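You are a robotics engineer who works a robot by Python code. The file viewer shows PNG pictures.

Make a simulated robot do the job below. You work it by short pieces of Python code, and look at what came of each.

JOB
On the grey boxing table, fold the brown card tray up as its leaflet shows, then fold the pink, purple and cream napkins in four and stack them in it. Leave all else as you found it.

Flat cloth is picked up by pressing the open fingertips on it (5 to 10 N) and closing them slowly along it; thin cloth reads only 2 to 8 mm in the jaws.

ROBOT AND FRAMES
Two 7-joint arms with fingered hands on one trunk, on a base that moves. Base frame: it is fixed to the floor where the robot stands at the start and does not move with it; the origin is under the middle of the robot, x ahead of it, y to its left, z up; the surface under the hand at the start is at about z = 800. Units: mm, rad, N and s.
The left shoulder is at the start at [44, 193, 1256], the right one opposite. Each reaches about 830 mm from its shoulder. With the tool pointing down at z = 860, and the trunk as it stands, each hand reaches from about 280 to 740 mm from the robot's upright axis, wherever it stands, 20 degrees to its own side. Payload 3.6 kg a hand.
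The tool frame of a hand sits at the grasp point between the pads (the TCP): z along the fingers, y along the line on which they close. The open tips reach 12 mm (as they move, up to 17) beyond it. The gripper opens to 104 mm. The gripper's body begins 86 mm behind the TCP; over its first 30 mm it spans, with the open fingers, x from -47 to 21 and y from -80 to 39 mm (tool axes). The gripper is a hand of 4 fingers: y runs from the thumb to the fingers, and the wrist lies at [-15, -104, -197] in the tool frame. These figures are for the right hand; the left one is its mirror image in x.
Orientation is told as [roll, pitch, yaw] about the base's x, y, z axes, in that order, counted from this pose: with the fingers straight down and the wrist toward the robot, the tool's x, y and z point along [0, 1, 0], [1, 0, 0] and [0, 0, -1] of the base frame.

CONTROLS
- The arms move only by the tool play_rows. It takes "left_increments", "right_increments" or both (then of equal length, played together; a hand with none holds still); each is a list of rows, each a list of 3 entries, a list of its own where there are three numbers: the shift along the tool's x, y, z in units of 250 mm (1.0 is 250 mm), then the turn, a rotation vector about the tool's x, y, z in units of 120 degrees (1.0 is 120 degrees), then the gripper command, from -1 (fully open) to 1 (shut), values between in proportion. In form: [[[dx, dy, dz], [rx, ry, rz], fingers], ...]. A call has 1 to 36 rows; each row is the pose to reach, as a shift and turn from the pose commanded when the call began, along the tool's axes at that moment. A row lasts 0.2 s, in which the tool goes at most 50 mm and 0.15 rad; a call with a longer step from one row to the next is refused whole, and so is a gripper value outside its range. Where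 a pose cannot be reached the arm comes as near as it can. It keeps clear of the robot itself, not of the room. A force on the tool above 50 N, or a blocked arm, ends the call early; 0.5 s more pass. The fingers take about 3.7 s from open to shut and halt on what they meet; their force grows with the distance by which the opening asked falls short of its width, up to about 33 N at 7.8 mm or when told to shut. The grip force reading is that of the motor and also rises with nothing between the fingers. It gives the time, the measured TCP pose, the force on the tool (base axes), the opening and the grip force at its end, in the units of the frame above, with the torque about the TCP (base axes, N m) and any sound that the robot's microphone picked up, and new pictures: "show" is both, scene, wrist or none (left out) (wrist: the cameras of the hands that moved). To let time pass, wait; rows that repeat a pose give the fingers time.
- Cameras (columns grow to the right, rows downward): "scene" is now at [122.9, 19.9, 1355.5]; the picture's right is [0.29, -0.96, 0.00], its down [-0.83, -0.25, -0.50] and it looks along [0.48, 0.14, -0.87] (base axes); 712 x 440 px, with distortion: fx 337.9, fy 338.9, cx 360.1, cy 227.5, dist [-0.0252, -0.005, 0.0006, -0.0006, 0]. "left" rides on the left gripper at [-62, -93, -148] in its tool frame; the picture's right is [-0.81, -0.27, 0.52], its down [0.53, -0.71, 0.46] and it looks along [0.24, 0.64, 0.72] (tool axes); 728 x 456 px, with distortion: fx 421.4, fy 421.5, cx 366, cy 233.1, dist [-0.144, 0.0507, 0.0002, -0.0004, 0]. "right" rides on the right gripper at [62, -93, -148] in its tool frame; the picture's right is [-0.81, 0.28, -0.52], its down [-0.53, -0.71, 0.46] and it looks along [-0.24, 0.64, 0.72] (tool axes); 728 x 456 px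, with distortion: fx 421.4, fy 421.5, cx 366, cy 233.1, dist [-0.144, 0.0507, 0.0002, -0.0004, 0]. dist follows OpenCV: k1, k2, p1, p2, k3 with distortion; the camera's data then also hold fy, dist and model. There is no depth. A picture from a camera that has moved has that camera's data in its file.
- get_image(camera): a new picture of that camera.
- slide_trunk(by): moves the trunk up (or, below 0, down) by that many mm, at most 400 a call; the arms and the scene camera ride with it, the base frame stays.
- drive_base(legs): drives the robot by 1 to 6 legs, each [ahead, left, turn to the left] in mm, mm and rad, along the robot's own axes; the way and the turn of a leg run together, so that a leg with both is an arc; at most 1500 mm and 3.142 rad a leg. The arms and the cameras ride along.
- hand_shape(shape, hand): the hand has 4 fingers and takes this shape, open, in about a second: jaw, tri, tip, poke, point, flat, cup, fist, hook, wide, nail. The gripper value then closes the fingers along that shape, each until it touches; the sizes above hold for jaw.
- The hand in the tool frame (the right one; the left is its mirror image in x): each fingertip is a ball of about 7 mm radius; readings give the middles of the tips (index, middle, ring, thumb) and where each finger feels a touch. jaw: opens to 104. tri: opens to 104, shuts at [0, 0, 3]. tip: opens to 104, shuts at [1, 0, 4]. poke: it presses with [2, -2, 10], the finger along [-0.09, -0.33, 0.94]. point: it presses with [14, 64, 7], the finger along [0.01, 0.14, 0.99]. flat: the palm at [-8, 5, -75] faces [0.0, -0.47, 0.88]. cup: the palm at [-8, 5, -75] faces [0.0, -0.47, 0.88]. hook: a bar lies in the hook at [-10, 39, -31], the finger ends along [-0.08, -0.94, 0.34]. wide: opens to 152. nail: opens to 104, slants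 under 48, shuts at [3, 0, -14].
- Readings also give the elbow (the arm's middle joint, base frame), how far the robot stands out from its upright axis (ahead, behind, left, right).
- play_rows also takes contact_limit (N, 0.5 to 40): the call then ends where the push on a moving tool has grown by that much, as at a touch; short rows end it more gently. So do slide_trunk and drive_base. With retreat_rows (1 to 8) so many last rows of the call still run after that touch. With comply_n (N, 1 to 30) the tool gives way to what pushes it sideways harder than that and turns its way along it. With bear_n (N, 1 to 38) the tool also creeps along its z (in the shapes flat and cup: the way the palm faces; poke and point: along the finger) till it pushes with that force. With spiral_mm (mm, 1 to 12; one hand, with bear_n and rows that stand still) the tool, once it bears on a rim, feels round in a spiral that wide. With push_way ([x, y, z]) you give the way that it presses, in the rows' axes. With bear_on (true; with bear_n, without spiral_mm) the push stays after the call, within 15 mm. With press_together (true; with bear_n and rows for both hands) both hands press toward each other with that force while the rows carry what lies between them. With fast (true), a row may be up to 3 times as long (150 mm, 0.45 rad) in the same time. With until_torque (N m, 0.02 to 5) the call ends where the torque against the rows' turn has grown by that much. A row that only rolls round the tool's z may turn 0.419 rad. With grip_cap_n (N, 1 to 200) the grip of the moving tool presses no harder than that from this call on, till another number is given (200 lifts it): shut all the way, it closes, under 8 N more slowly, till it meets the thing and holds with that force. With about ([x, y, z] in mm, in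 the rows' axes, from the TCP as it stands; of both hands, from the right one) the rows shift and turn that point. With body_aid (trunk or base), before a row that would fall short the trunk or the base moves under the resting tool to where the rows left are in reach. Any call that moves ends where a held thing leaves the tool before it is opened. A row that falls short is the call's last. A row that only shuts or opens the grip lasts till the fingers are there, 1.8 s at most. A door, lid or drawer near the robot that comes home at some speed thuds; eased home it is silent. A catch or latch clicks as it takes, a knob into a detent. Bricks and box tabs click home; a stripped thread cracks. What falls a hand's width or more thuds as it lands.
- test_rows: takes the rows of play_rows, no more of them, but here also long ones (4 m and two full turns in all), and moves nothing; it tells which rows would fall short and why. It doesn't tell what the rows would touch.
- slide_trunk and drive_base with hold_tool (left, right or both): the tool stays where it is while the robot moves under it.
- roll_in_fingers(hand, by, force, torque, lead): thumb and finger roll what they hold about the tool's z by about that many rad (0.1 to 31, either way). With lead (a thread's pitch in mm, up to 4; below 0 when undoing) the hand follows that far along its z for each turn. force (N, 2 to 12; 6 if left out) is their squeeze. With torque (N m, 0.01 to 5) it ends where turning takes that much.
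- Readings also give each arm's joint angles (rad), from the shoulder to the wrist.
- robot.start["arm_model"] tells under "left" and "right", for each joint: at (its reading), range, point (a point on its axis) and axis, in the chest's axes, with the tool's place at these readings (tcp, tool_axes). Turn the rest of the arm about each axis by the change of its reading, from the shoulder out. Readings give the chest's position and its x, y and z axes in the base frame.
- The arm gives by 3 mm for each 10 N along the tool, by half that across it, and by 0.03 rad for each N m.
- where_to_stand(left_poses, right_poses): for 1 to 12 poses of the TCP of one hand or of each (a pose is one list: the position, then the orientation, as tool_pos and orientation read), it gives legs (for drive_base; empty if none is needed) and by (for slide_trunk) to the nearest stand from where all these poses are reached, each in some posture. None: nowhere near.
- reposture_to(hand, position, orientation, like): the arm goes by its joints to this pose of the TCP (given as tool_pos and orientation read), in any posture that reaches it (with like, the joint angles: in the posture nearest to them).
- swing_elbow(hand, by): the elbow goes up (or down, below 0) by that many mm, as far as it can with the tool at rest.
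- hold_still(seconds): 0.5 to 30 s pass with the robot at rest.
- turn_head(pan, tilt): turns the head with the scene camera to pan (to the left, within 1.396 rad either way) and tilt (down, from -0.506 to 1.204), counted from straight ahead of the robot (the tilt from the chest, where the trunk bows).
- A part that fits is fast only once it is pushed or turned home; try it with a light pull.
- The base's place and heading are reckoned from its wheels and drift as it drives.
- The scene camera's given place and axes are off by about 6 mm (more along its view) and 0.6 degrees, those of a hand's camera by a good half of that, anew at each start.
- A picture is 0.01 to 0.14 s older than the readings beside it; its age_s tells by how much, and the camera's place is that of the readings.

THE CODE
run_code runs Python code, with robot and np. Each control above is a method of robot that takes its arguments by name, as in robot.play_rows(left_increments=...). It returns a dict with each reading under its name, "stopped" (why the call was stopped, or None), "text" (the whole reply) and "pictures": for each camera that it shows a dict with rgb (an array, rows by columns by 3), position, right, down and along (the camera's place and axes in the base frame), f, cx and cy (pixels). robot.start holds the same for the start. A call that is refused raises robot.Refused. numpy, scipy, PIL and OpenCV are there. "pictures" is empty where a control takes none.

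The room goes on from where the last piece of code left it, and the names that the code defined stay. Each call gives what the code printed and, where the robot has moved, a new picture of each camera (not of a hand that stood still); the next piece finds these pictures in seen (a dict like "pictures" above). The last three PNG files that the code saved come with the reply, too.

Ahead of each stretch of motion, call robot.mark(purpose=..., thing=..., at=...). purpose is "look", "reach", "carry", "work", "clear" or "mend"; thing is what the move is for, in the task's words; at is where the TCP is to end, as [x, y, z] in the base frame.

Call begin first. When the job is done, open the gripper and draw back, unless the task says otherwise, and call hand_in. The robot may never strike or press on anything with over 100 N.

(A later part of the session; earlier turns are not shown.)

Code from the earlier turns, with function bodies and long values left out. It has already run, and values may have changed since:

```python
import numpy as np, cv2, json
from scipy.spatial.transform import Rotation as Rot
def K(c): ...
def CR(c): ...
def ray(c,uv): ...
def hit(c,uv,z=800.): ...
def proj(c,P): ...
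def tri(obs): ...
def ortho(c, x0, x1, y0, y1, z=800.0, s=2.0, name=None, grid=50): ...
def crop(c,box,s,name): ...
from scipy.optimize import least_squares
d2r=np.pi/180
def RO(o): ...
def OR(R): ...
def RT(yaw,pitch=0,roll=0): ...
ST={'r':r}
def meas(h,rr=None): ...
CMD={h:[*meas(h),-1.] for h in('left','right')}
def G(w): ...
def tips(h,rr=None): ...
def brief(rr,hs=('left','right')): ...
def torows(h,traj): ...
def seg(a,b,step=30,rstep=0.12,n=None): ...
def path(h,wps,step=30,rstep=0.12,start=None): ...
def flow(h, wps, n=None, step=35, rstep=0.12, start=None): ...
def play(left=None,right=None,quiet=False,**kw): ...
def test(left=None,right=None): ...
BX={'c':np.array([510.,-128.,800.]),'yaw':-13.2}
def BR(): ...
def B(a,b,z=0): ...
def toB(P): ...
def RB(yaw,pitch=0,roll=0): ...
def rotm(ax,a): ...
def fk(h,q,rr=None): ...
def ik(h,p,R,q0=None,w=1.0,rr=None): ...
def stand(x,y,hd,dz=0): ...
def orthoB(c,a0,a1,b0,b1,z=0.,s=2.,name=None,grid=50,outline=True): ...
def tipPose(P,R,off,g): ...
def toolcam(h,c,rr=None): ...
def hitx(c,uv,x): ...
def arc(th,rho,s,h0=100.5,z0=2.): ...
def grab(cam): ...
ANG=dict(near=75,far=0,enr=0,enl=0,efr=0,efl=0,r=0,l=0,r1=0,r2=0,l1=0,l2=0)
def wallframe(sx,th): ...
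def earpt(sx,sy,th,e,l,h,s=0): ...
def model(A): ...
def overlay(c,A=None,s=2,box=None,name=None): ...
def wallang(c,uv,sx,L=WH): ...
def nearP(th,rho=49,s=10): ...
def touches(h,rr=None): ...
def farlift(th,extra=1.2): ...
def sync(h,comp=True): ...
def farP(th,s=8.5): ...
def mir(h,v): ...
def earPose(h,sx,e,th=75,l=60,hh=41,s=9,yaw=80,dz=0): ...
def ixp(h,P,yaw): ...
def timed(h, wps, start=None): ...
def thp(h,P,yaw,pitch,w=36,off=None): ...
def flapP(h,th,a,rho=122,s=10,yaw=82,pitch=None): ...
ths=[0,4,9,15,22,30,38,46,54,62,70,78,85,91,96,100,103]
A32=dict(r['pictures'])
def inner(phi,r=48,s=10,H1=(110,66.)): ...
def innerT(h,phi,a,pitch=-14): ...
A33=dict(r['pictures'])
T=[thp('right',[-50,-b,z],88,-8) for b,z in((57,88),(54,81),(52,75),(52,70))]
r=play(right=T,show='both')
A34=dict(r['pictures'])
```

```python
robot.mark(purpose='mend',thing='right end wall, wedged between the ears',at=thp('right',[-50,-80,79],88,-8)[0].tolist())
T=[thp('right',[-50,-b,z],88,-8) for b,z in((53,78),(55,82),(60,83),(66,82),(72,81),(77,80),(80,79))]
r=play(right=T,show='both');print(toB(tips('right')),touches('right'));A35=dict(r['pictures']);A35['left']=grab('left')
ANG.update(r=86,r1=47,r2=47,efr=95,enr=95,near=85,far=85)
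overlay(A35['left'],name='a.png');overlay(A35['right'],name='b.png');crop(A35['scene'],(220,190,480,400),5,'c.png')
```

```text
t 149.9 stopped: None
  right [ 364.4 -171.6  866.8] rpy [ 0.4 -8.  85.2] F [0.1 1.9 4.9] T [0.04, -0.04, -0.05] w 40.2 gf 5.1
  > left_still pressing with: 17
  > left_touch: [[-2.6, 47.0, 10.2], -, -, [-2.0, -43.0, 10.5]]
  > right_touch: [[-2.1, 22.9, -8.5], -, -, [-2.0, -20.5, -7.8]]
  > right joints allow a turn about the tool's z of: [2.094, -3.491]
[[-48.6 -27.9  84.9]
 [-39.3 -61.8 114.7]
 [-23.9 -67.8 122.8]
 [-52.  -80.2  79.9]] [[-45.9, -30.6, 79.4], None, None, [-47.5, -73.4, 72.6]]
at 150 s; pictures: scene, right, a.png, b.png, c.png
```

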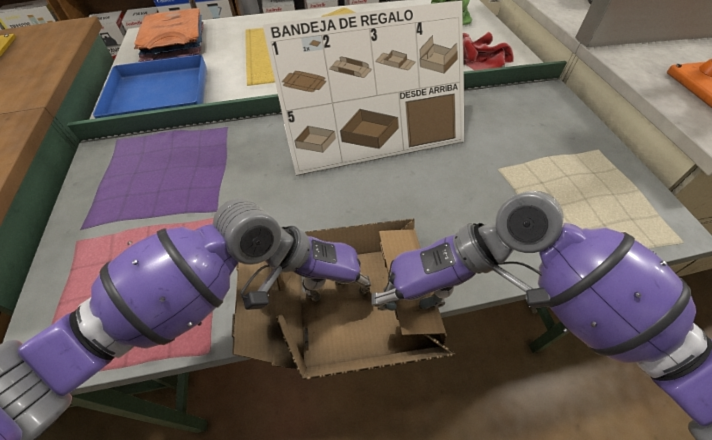

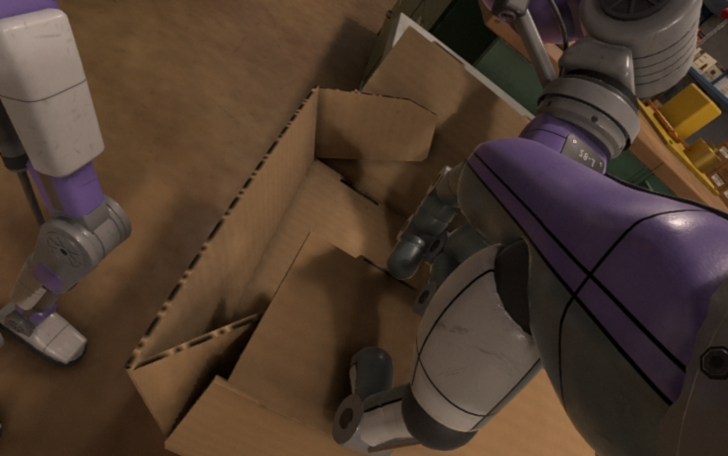

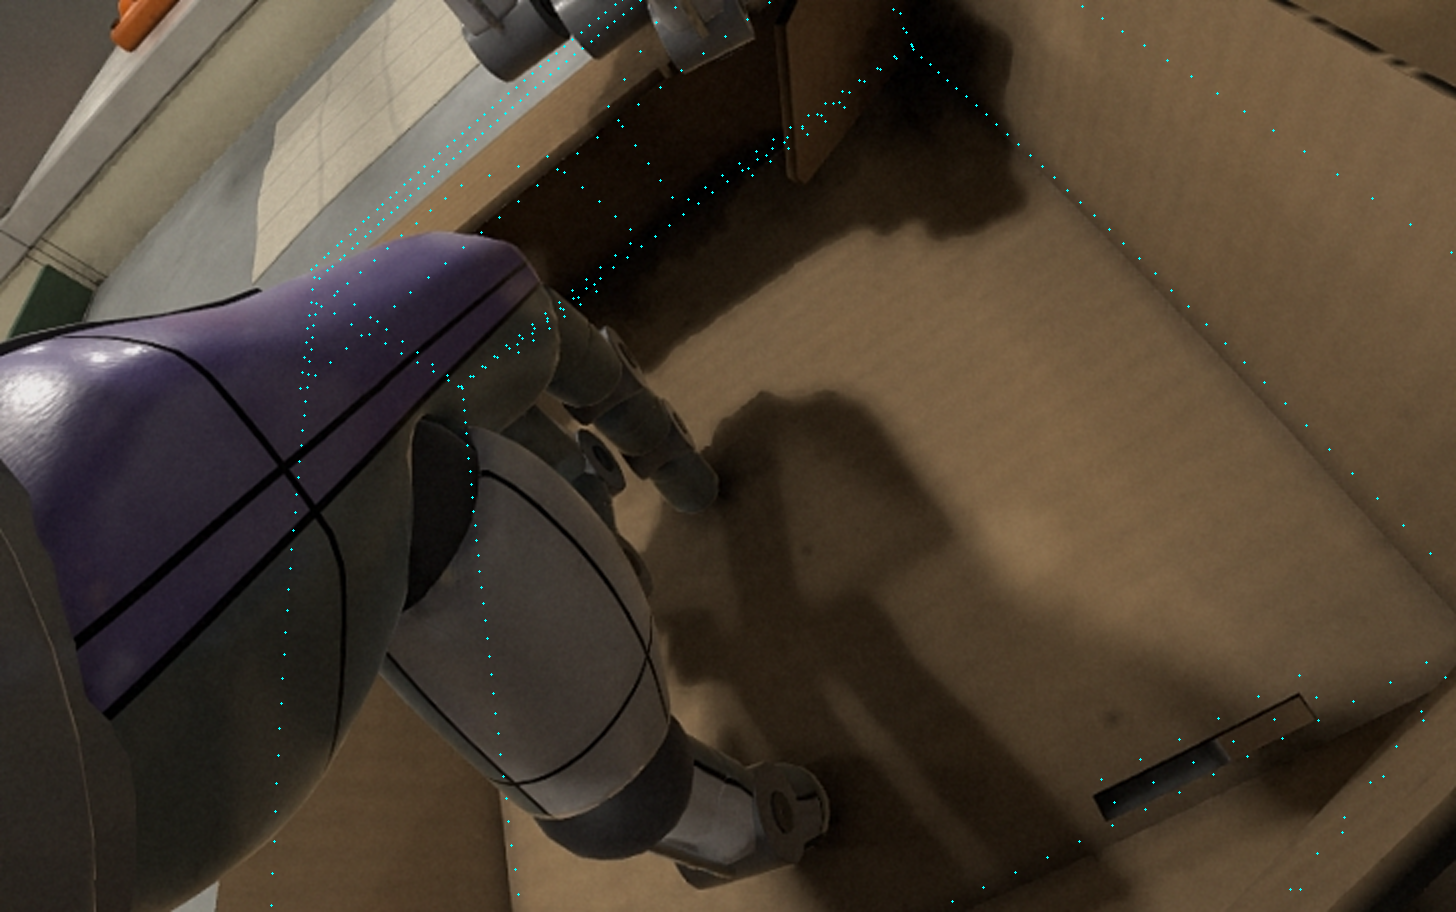

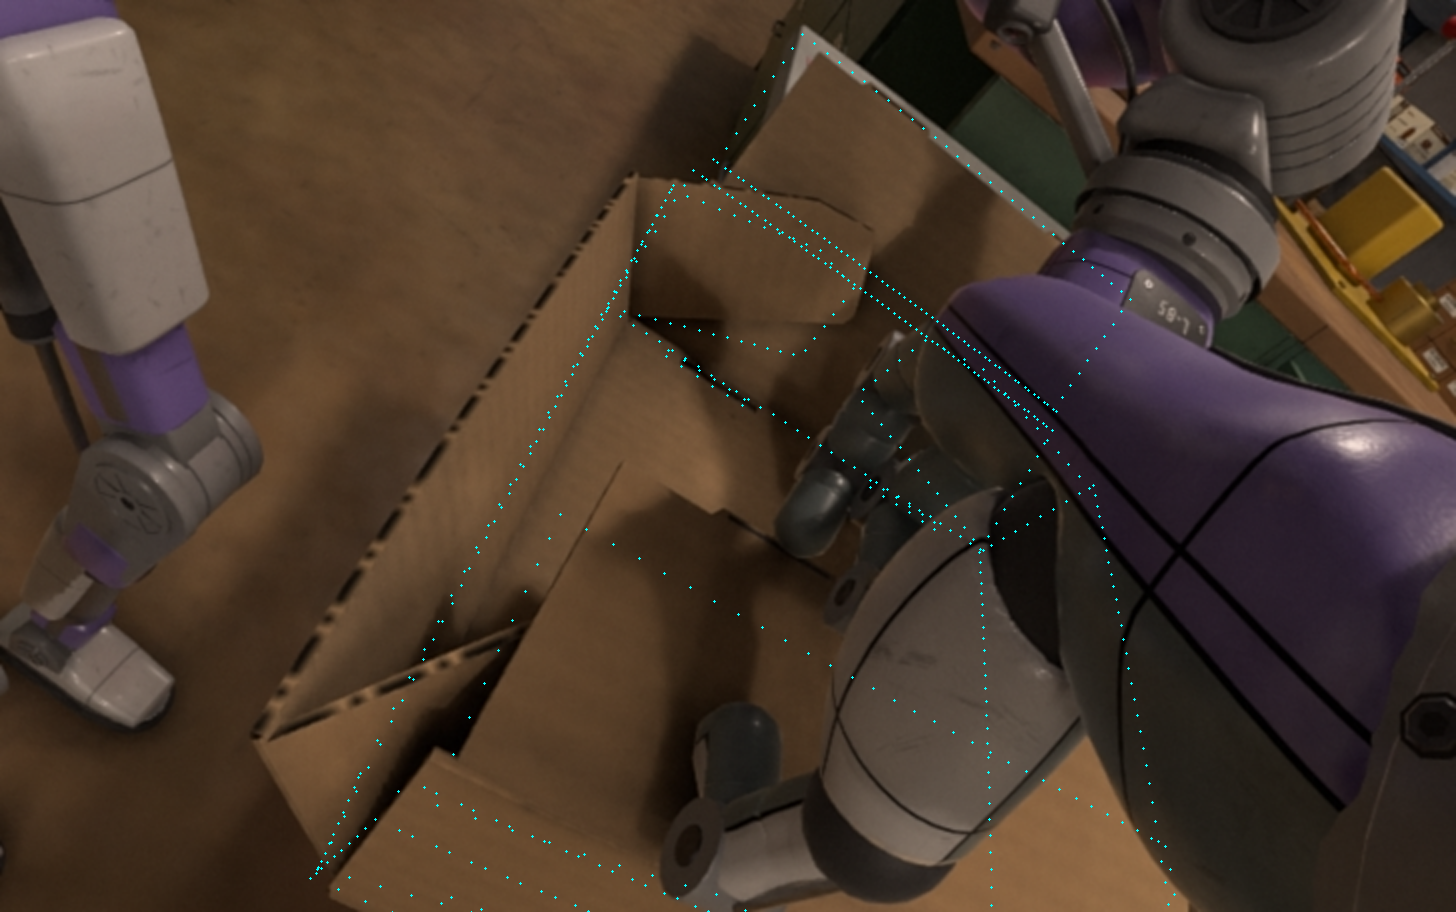

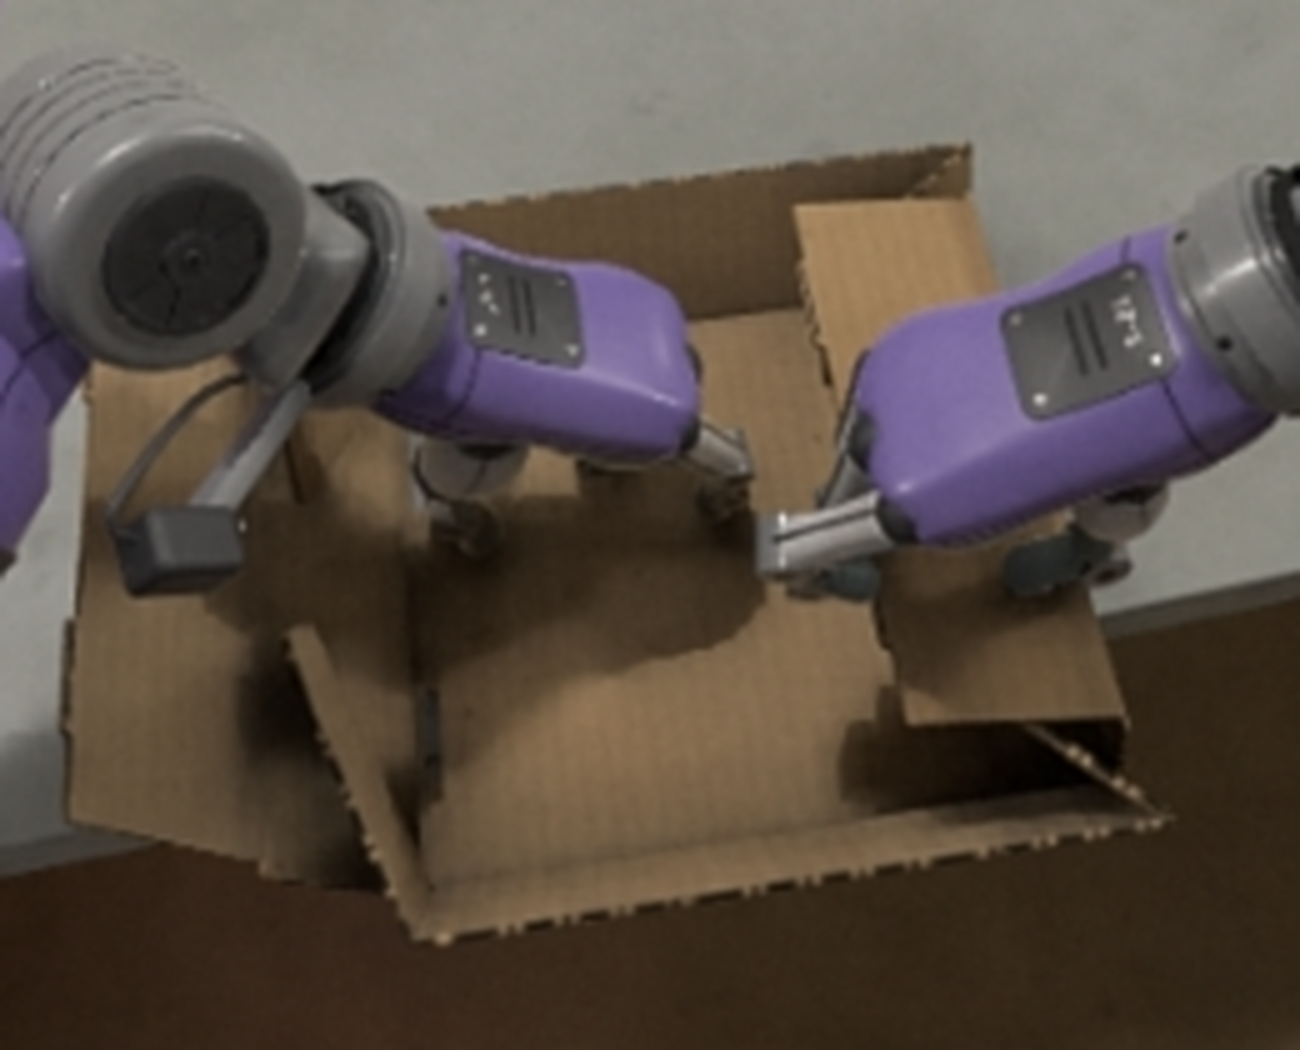

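```python
sync('right')
robot.mark(purpose='mend',thing='right end flap, released for a new grip',at=thp('right',[-50,-190,165],70,-14)[0].tolist())
T=flow('right',[thp('right',[-51,-b,z],y,-10) for b,z,y in((80,92,88),(84,108,88),(108,124,88),(150,128,86),(182,135,80),(200,165,66))],step=18)
r=play(right=T,show='both');print(toB(tips('right')),touches('right'));A36=dict(r['pictures']);A36['left']=grab('left')
ANG.update(r=54,r1=17,r2=17,efr=68,enr=68,near=67,far=67)
overlay(A36['left'],name='a.png');overlay(A36['right'],name='b.png');overlay(A36['scene'],s=4,box=(200,190,540,400),name='c.png');
```

```text
t 151.4 stopped: stopped in row 5 (right hand): the held thing left the tool; the commanded pose is now the measured one
  right [ 364.1 -191.2  906.9] rpy [-0.1 -9.9 85.2] F [-0.2 -0.8  0. ] T [0.09, 0.0, -0.01] w 38.6 gf 0.0
  > left_still pressing with: 17
  > left_touch: [[-3.2, 44.4, 10.2], -, -, [-2.4, -42.9, 10.5]]
  > right_touch: [-, -, -, [-1.3, -23.0, -6.3]]
  > right joints allow a turn about the tool's z of: [2.443, -2.967]
  > stopped in row 5 (right hand): the held thing left the tool; the commanded pose is now the measured one
[[ -50.1  -48.7  126. ]
 [ -39.4  -84.3  154.6]
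 [ -23.7  -87.8  161.4]
 [ -50.5 -101.8  117.3]] [None, None, None, [-47.7, -95.4, 110.1]]
at 151 s; pictures: scene, right, a.png, b.png, c.png
```

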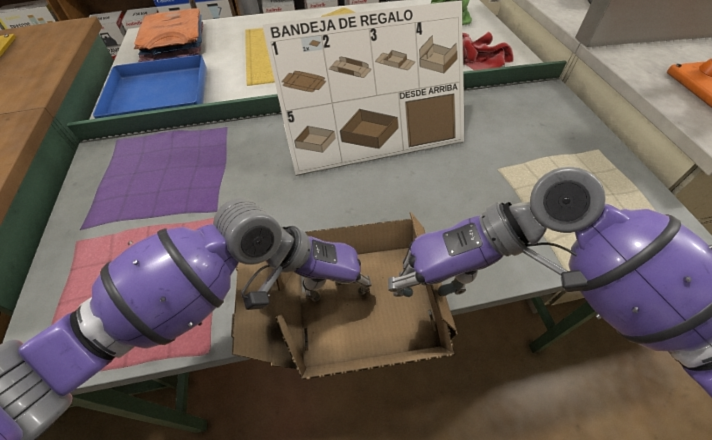

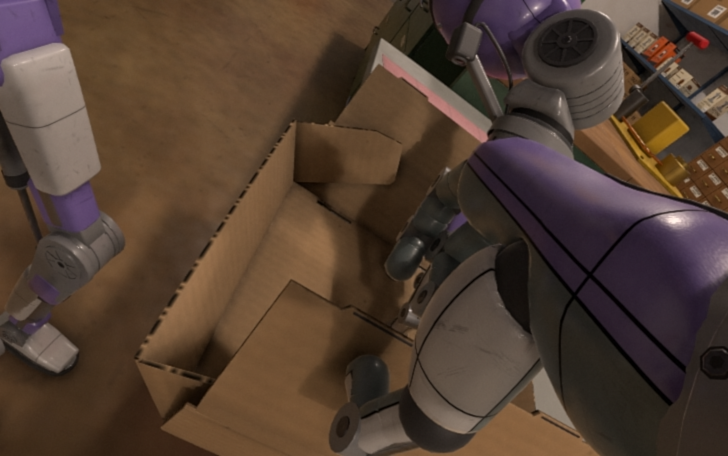

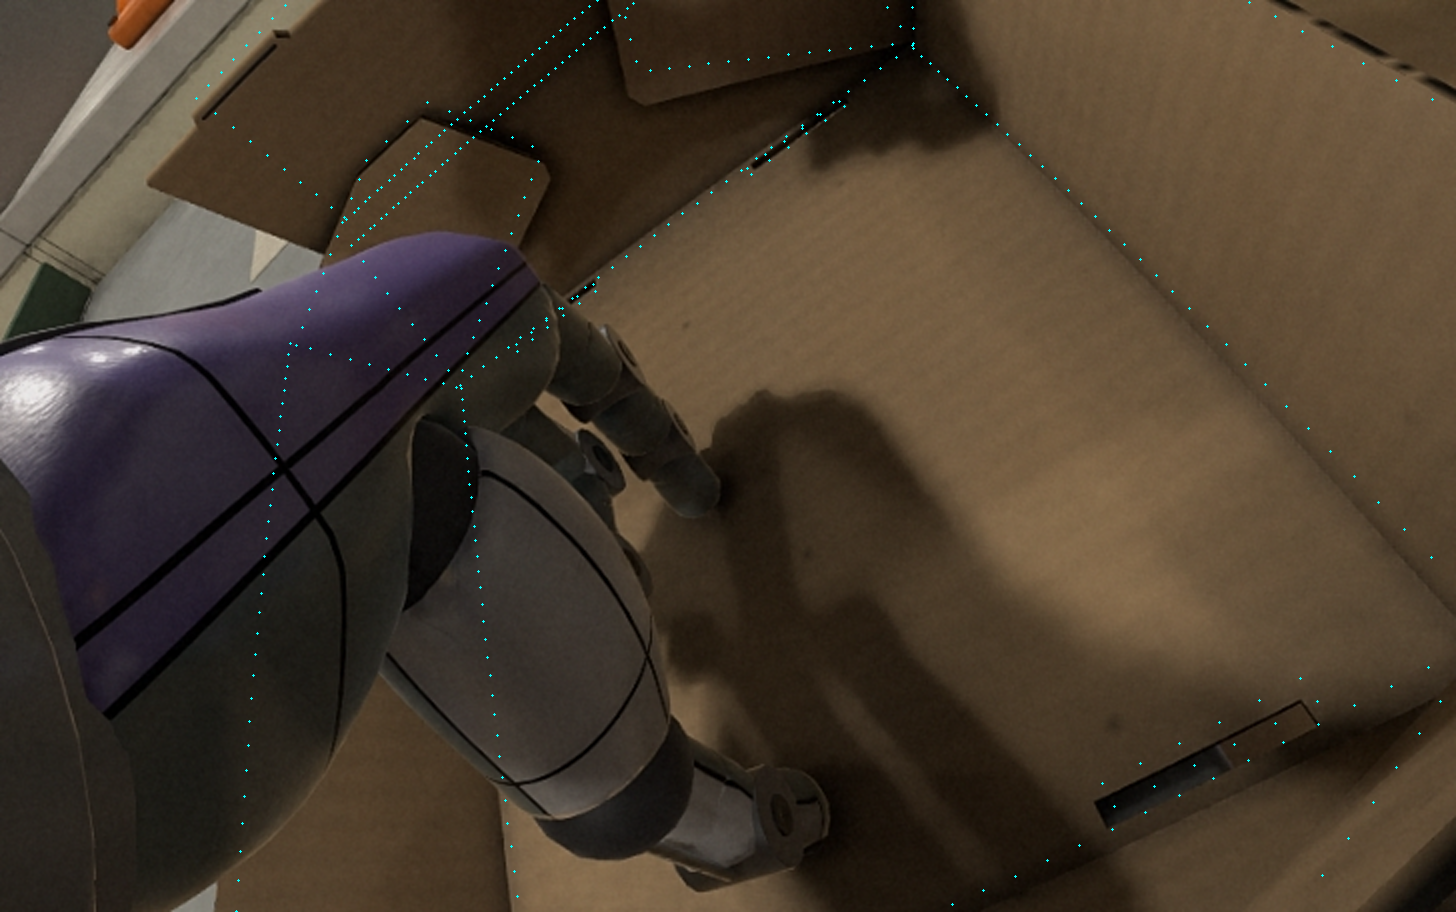

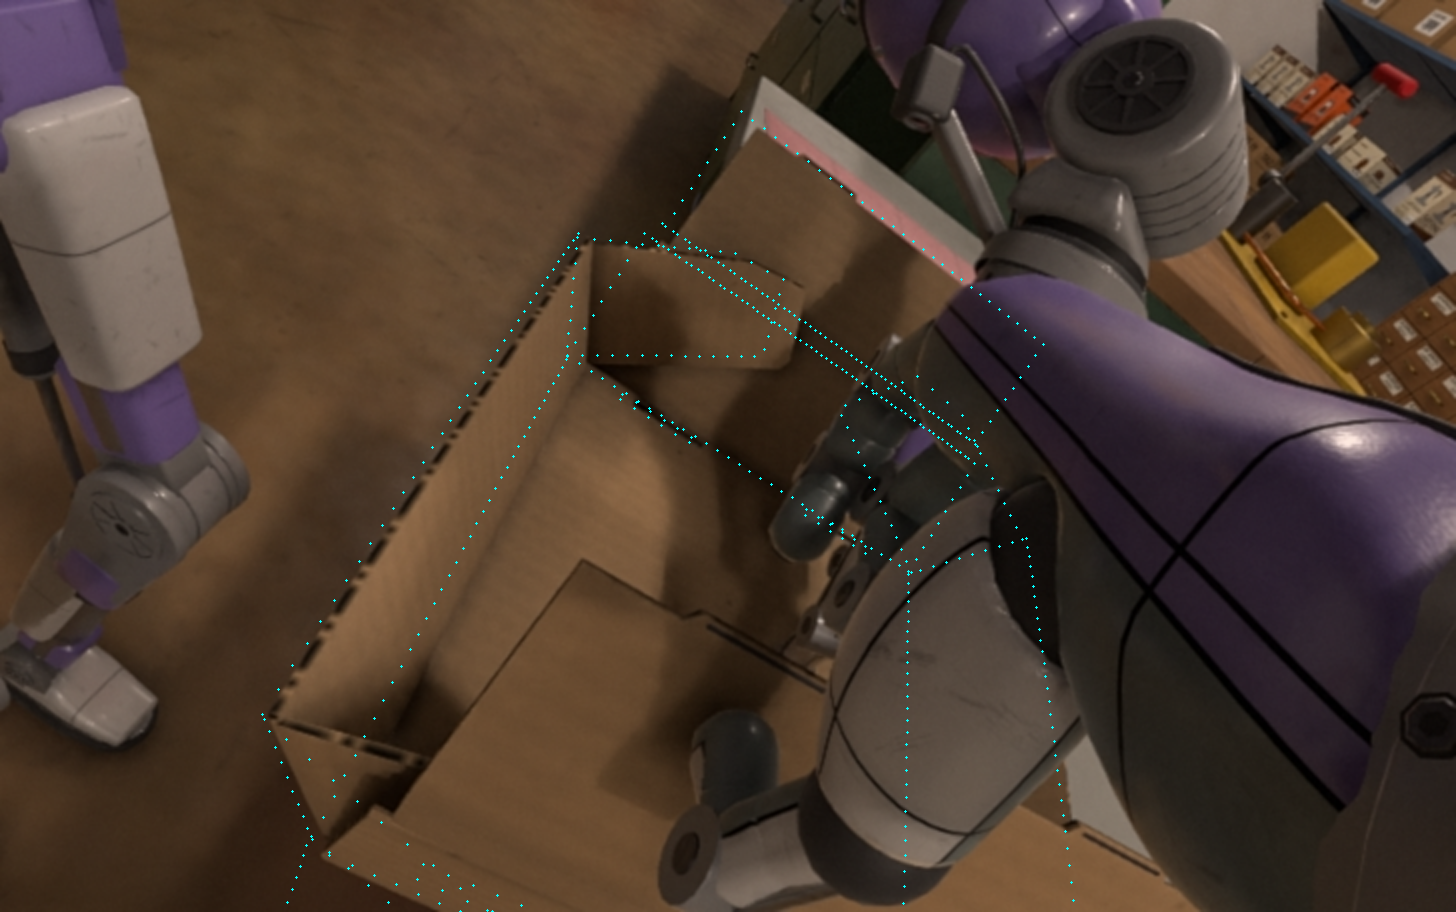

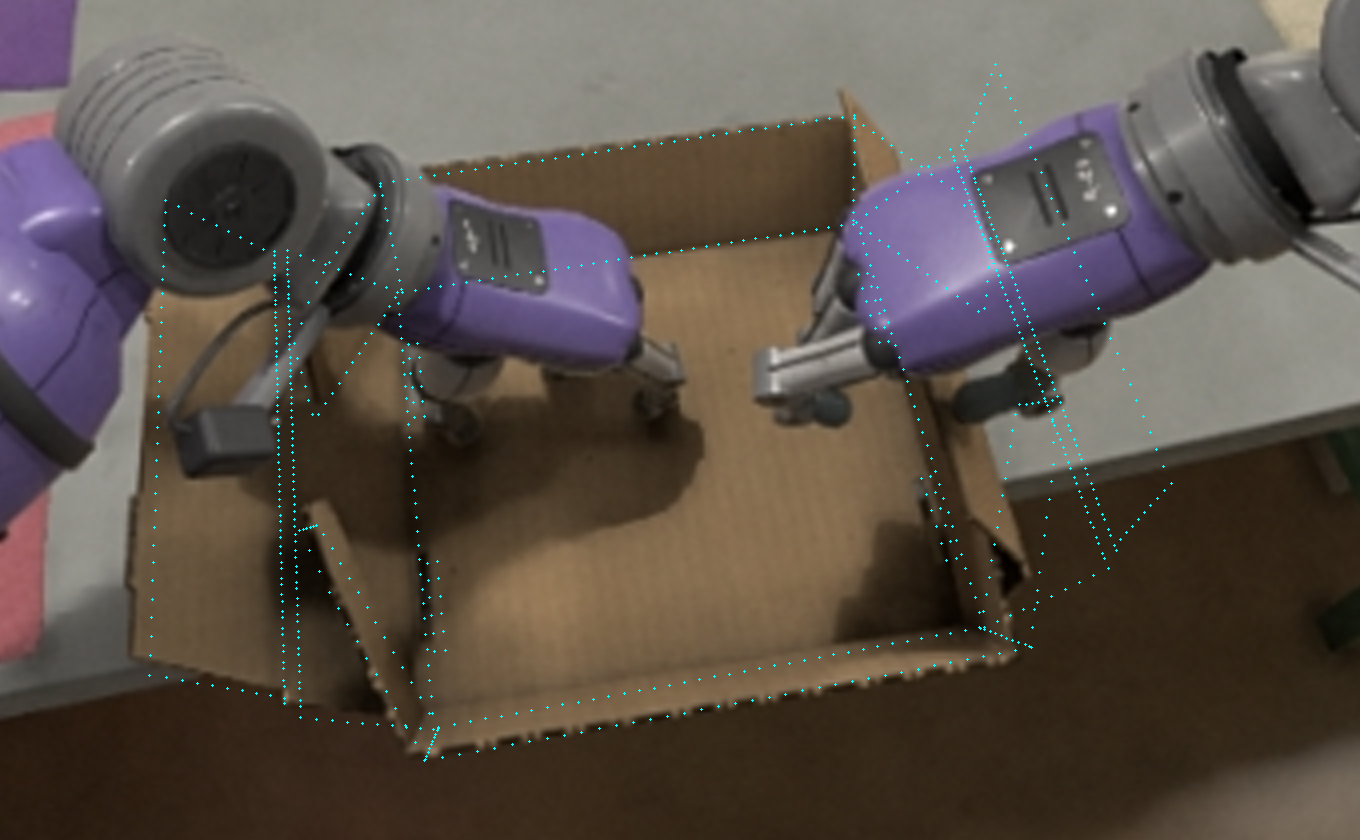

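```python
sync('right',False)
T=flow('right',[thp('right',[-51,-b,z],y,-10) for b,z,y in((140,126,86),(182,132,80),(205,160,66))],step=22)
r=play(right=T,quiet=True);print(r['stopped'],toB(tips('right')),touches('right'))
r=robot.hand_shape(shape='jaw',hand='right');ST['r']=r;CMD['right'][2]=-1
A37={k:grab(k) for k in('left','right','scene')}
ANG.update(r=54,r1=22,r2=22,efr=68,enr=68,near=67,far=67)
overlay(A37['left'],name='a.png');overlay(A37['right'],name='b.png');overlay(A37['scene'],s=4,box=(200,190,540,400),name='c.png');
brief(r)
```

```text
None [[ -31.2 -158.   167. ]
 [ -34.5 -194.8  194.5]
 [ -21.5 -204.3  202.3]
 [ -50.1 -205.6  159.7]] None
t 155.3 stopped: None
  left [436.3 -73.  813.2] rpy [  0.4   0.  -92.7] F [-0.9  2.5 16.8] T [0.03, 0.02, -0.03] w 70.2 gf 0.1
  right [ 369.4 -299.6  948.2] rpy [ -0.2 -10.2  63.3] F [-0.3  0.  -0.8] T [0.07, -0.07, -0.03] w 94.8 gf 0.0
  > left_still pressing with: 17
  > left_touch: [[-2.8, 43.5, 10.2], -, -, [-1.4, -48.3, 10.4]]
at 157 s; pictures: scene, right, left, a.png, b.png, c.png
```

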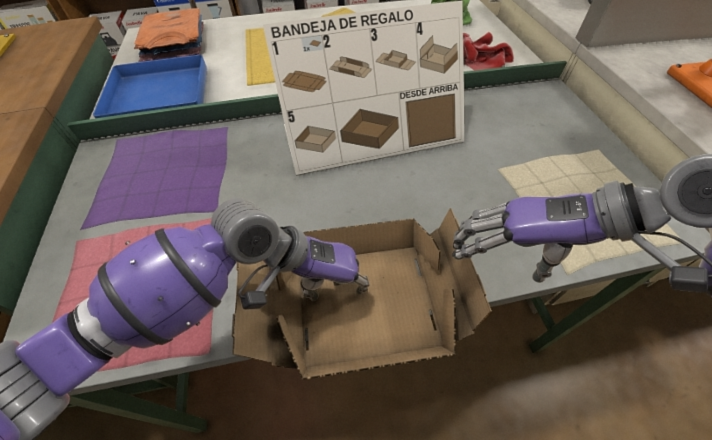

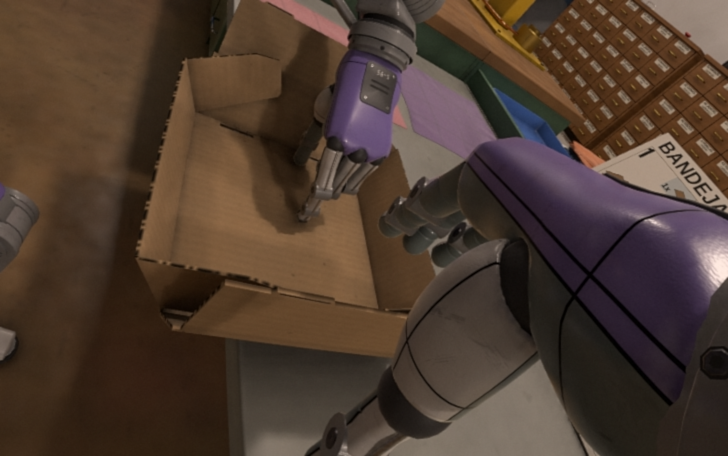

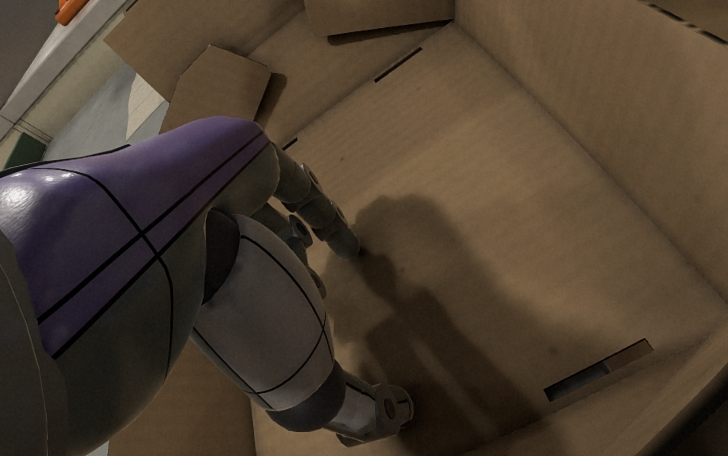

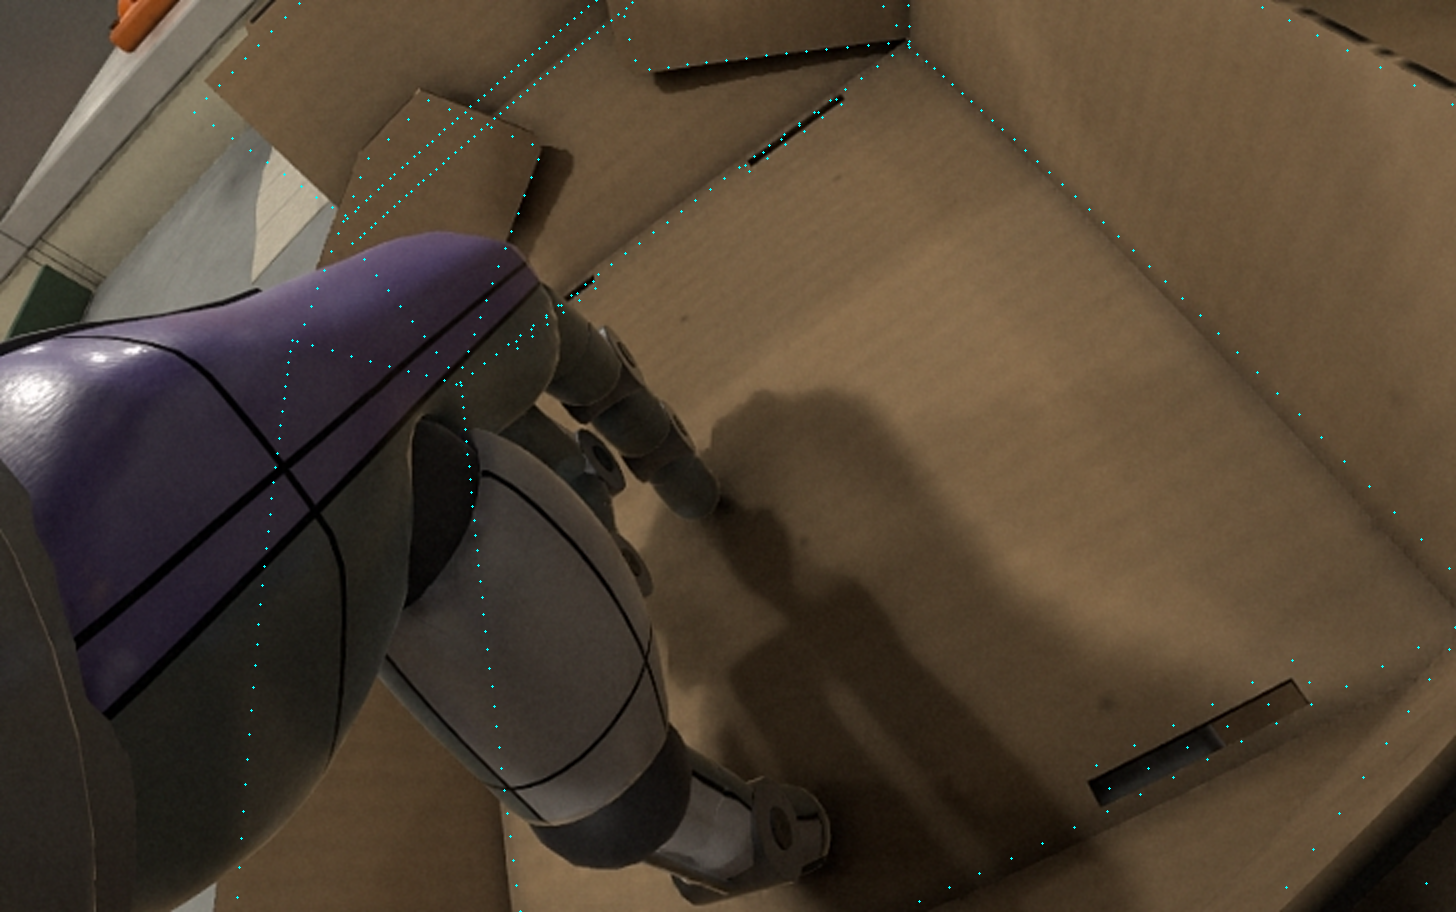

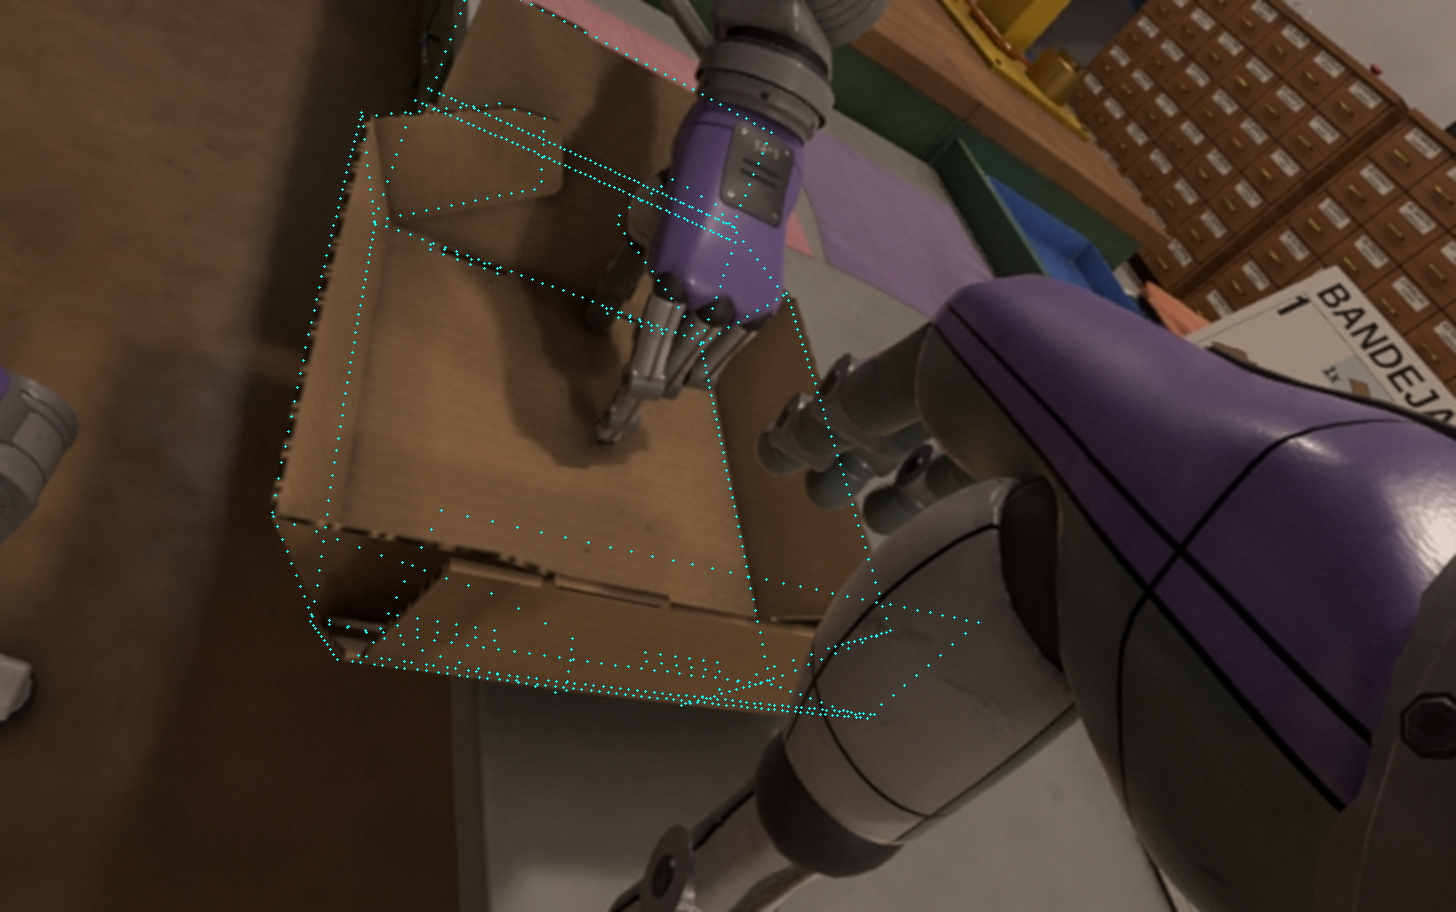

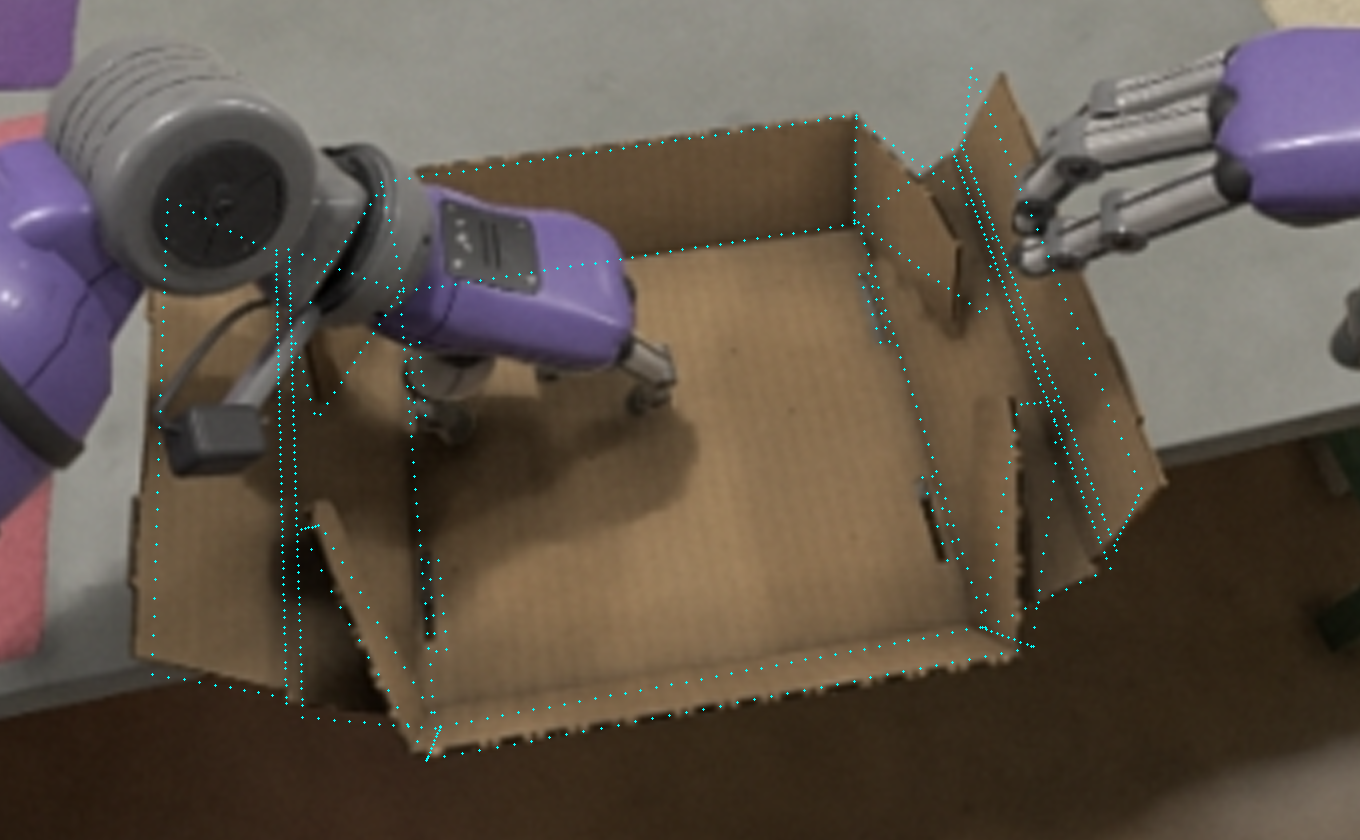

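```python
sync('left');pl,Rl,gl=CMD['left'];pl=pl+[0,0,3.4]
Rz=lambda d: Rot.from_euler('z',d,degrees=True).as_matrix()
robot.mark(purpose='carry',thing='card tray, further onto the table',at=(pl+[86,-12,0]).tolist())
T=[(pl,Rl,gl)]+flow('left',[(pl+[86,-12,0],Rz(-5)@Rl,gl)],n=9,start=(pl,Rl,gl))
r=play(left=T,bear_n=5,show='both');print(touches('left'))
A38=dict(r['pictures']);A38['right']=grab('right')
ortho(A38['scene'],300,720,-420,200,z=801.5,s=2,name='a.png');
ortho(A38['left'],330,640,-280,20,z=801.5,s=3,name='b.png');
```

```text
t 160.1 stopped: None
  left [520.9 -84.7 813.5] rpy [  0.    0.2 -97.6] F [-2.1  0.3  6.6] T [0.02, -0.02, 0.07] w 70.5 gf 0.0
  > left_touch: [[-3.0, 45.1, 10.2], -, -, [-3.3, -45.0, 10.7]]
  > left joints allow a turn about the tool's z of: [1.396, -2.967]
[[96.5, -2.2, 4.2], None, None, [103.7, 87.6, 3.9]]
at 161 s; pictures: scene, left, a.png, b.png
```

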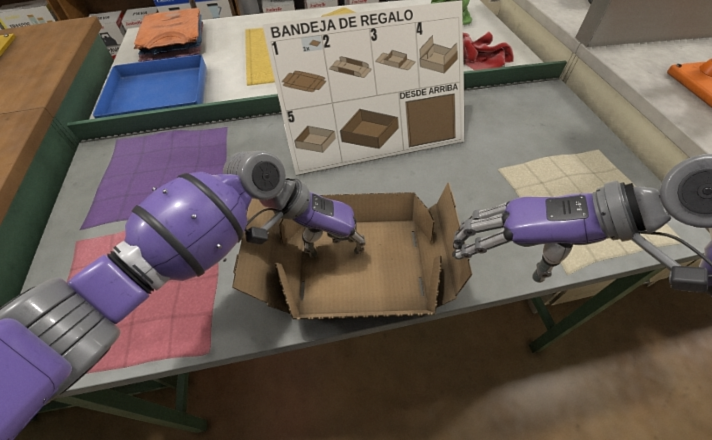

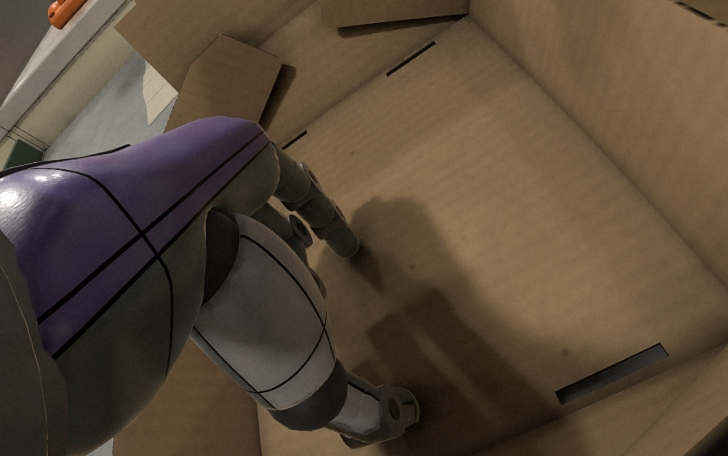

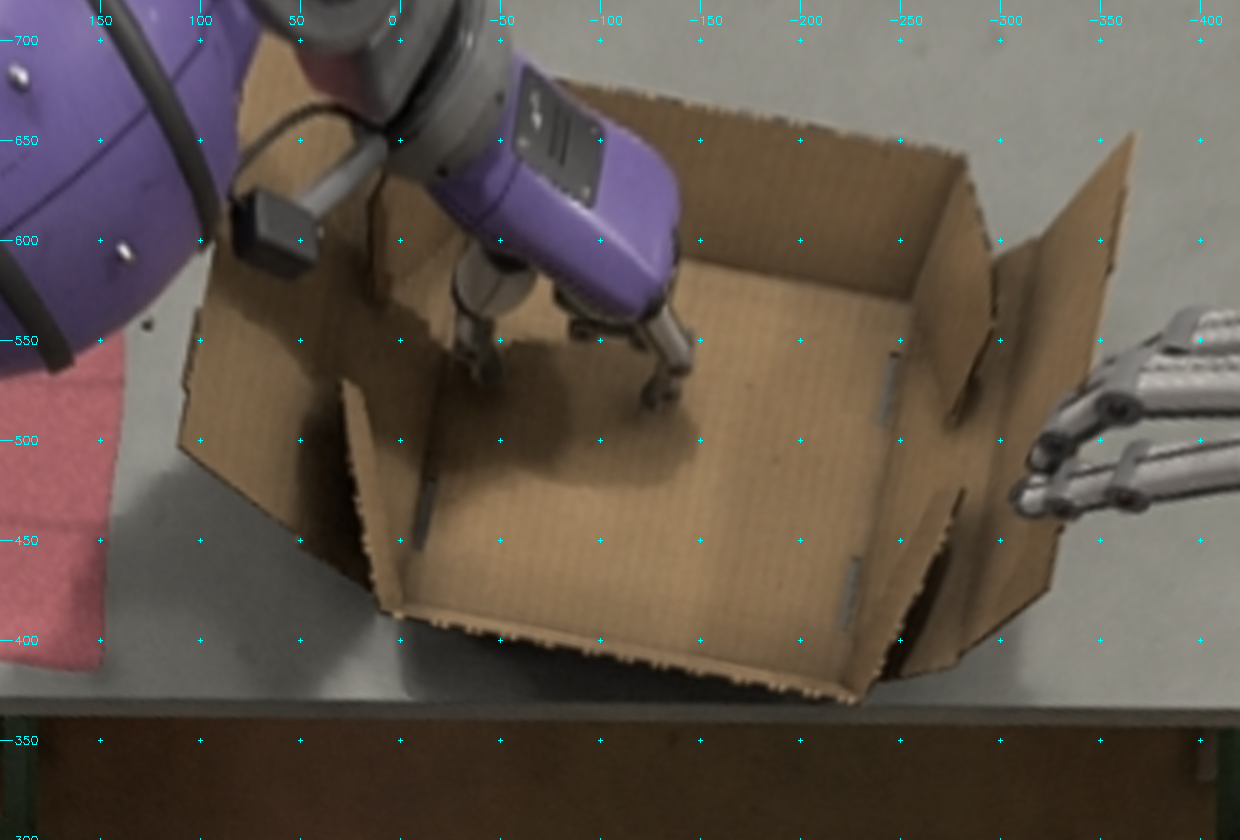

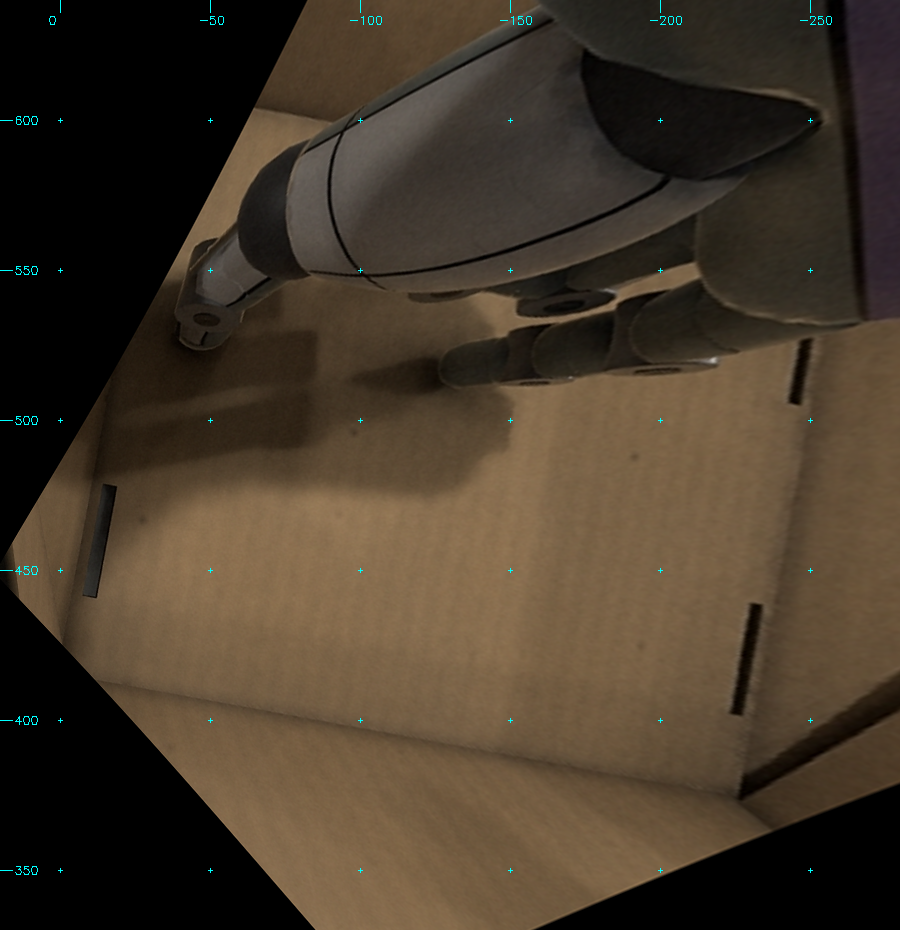

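```python
BX['c']=np.array([492,-131,799.]);BX['yaw']=-10.4
ANG.update(r=54,r1=15.5,r2=15.5,efr=77,enr=77,l=48,l1=4,l2=4)
def pose2(h,F,T,fx,roll=0):
    # F: finger tip middle (tool x offset fx for the right hand), T: thumb tip middle, box coordinates
    F=np.array(F,float);T=np.array(T,float);v=F-T;D=np.linalg.norm(v)
    fxx=fx if h=='right' else -fx
    y2=np.sqrt(max(D*D-fxx*fxx-4,1));w=min(y2-14.5,104);y2=w+14.5
    vt=np.array([fxx,y2,2.]);vt/=np.linalg.norm(vt)
    Rf=lambda x: RT(x[0],x[1],0)@Rot.from_euler('y',roll,degrees=True).as_matrix()
    s=least_squares(lambda x:Rf(x)@vt-v/D,[np.degrees(np.arctan2(v[1],v[0])),-np.degrees(np.arcsin(v[2]/D))])
    R=BR()@Rf(s.x)
    return (B(*F)-R@np.array([fxx,y2/2,3.7]),R,G(w))
def show2(h,P):
    print(toB(P[0]),OR(BR().T@P[1])/d2r,round((1-P[2])*52,1))
sync('left');sync('right');pl,Rl,gl=CMD['left']
Aopen=pose2('left',[140,25,52],[39,72,12],0.5);Ahi=pose2('left',[138,22,88],[37,72,50],0.5);Acl=pose2('left',[109.5,39,49],[39,72,9.5],0.5)
K0=pose2('right',[-40,-196,110],[-145,-200,57],-11)
for P in(Ahi,Aopen,Acl,K0): show2('',P)
TL=timed('left',[(3,(pl+[0,0,32],Rz(12)@Rl,G(80))),(7,(B(50,50,68),RB(-50,-12),G(100))),(11,Ahi),(15,Aopen)])
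TR=timed('right',[(7,(B(-92,-205,135),RB(28,-17),-1)),(15,K0)])
test(left=TL,right=TR)
robot.mark(purpose='reach',thing='far long wall and floor (left hand), right inner wall (right hand)',at=Aopen[0].tolist())
r=play(left=TL,right=TR,show='both');print(toB(tips('left')),touches('left'),toB(tips('right')),touches('right'))
A39=dict(r['pictures'])
overlay(A39['left'],name='a.png');overlay(A39['right'],name='b.png');overlay(A39['scene'],s=4,box=(200,150,540,360),name='c.png');
```

```text
[87.  47.5 71.6] [ -0.  -19.6 -26.1] 104.0
[88.7 49.1 34.5] [  0.  -20.7 -24.7] 103.8
[73.2 56.3 31.6] [  0.  -28.2 -24.7] 72.8
[ -94.5 -192.7   85.9] [ -0.  -27.9   8.2] 102.7
every row is in reach
left fingertips at the last pose, as now bent (base frame): [[621.0, -122.0, 845.0], [577.0, -79.0, 876.0], [581.0, -63.0, 882.0], [557.0, -76.0, 816.0]]
right fingertips at the last pose, as now bent (base frame): [[417.0, -299.0, 910.0], [417.0, -316.0, 909.0], [415.0, -333.0, 913.0], [312.0, -301.0, 856.0]]
t 167.6 stopped: None
  left [588.3 -97.6 833.1] rpy [ -0.1 -20.5 -35.2] F [-0.2  0.   1.1] T [0.05, 0.05, 0.03] w 93.7 gf 0.1
  right [ 363.4 -303.5  885.7] rpy [  0.  -27.8  -2.2] F [ 0.1  0.2 -1.2] T [-0.01, -0.15, -0.01] w 94.2 gf 0.0
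  > left_touch: [-, -, -, [-3.0, -66.8, 7.2]]
  > left joints allow a turn about the tool's z of: [3.665, -0.698]
  > right joints allow a turn about the tool's z of: [0.175, -1.047]
[[139.1  26.3  52.3]
 [ 74.5  66.7  76.8]
 [ 75.8  83.7  83.1]
 [ 38.8  73.2  11.1]] [None, None, None, [32.9, 72.7, 4.0]] [[ -44.5 -179.6  111.3]
 [ -40.9 -195.7  110.6]
 [ -40.  -213.4  113.9]
 [-146.  -199.9   58.1]] None
at 168 s; pictures: scene, right, left, a.png, b.png, c.png
```

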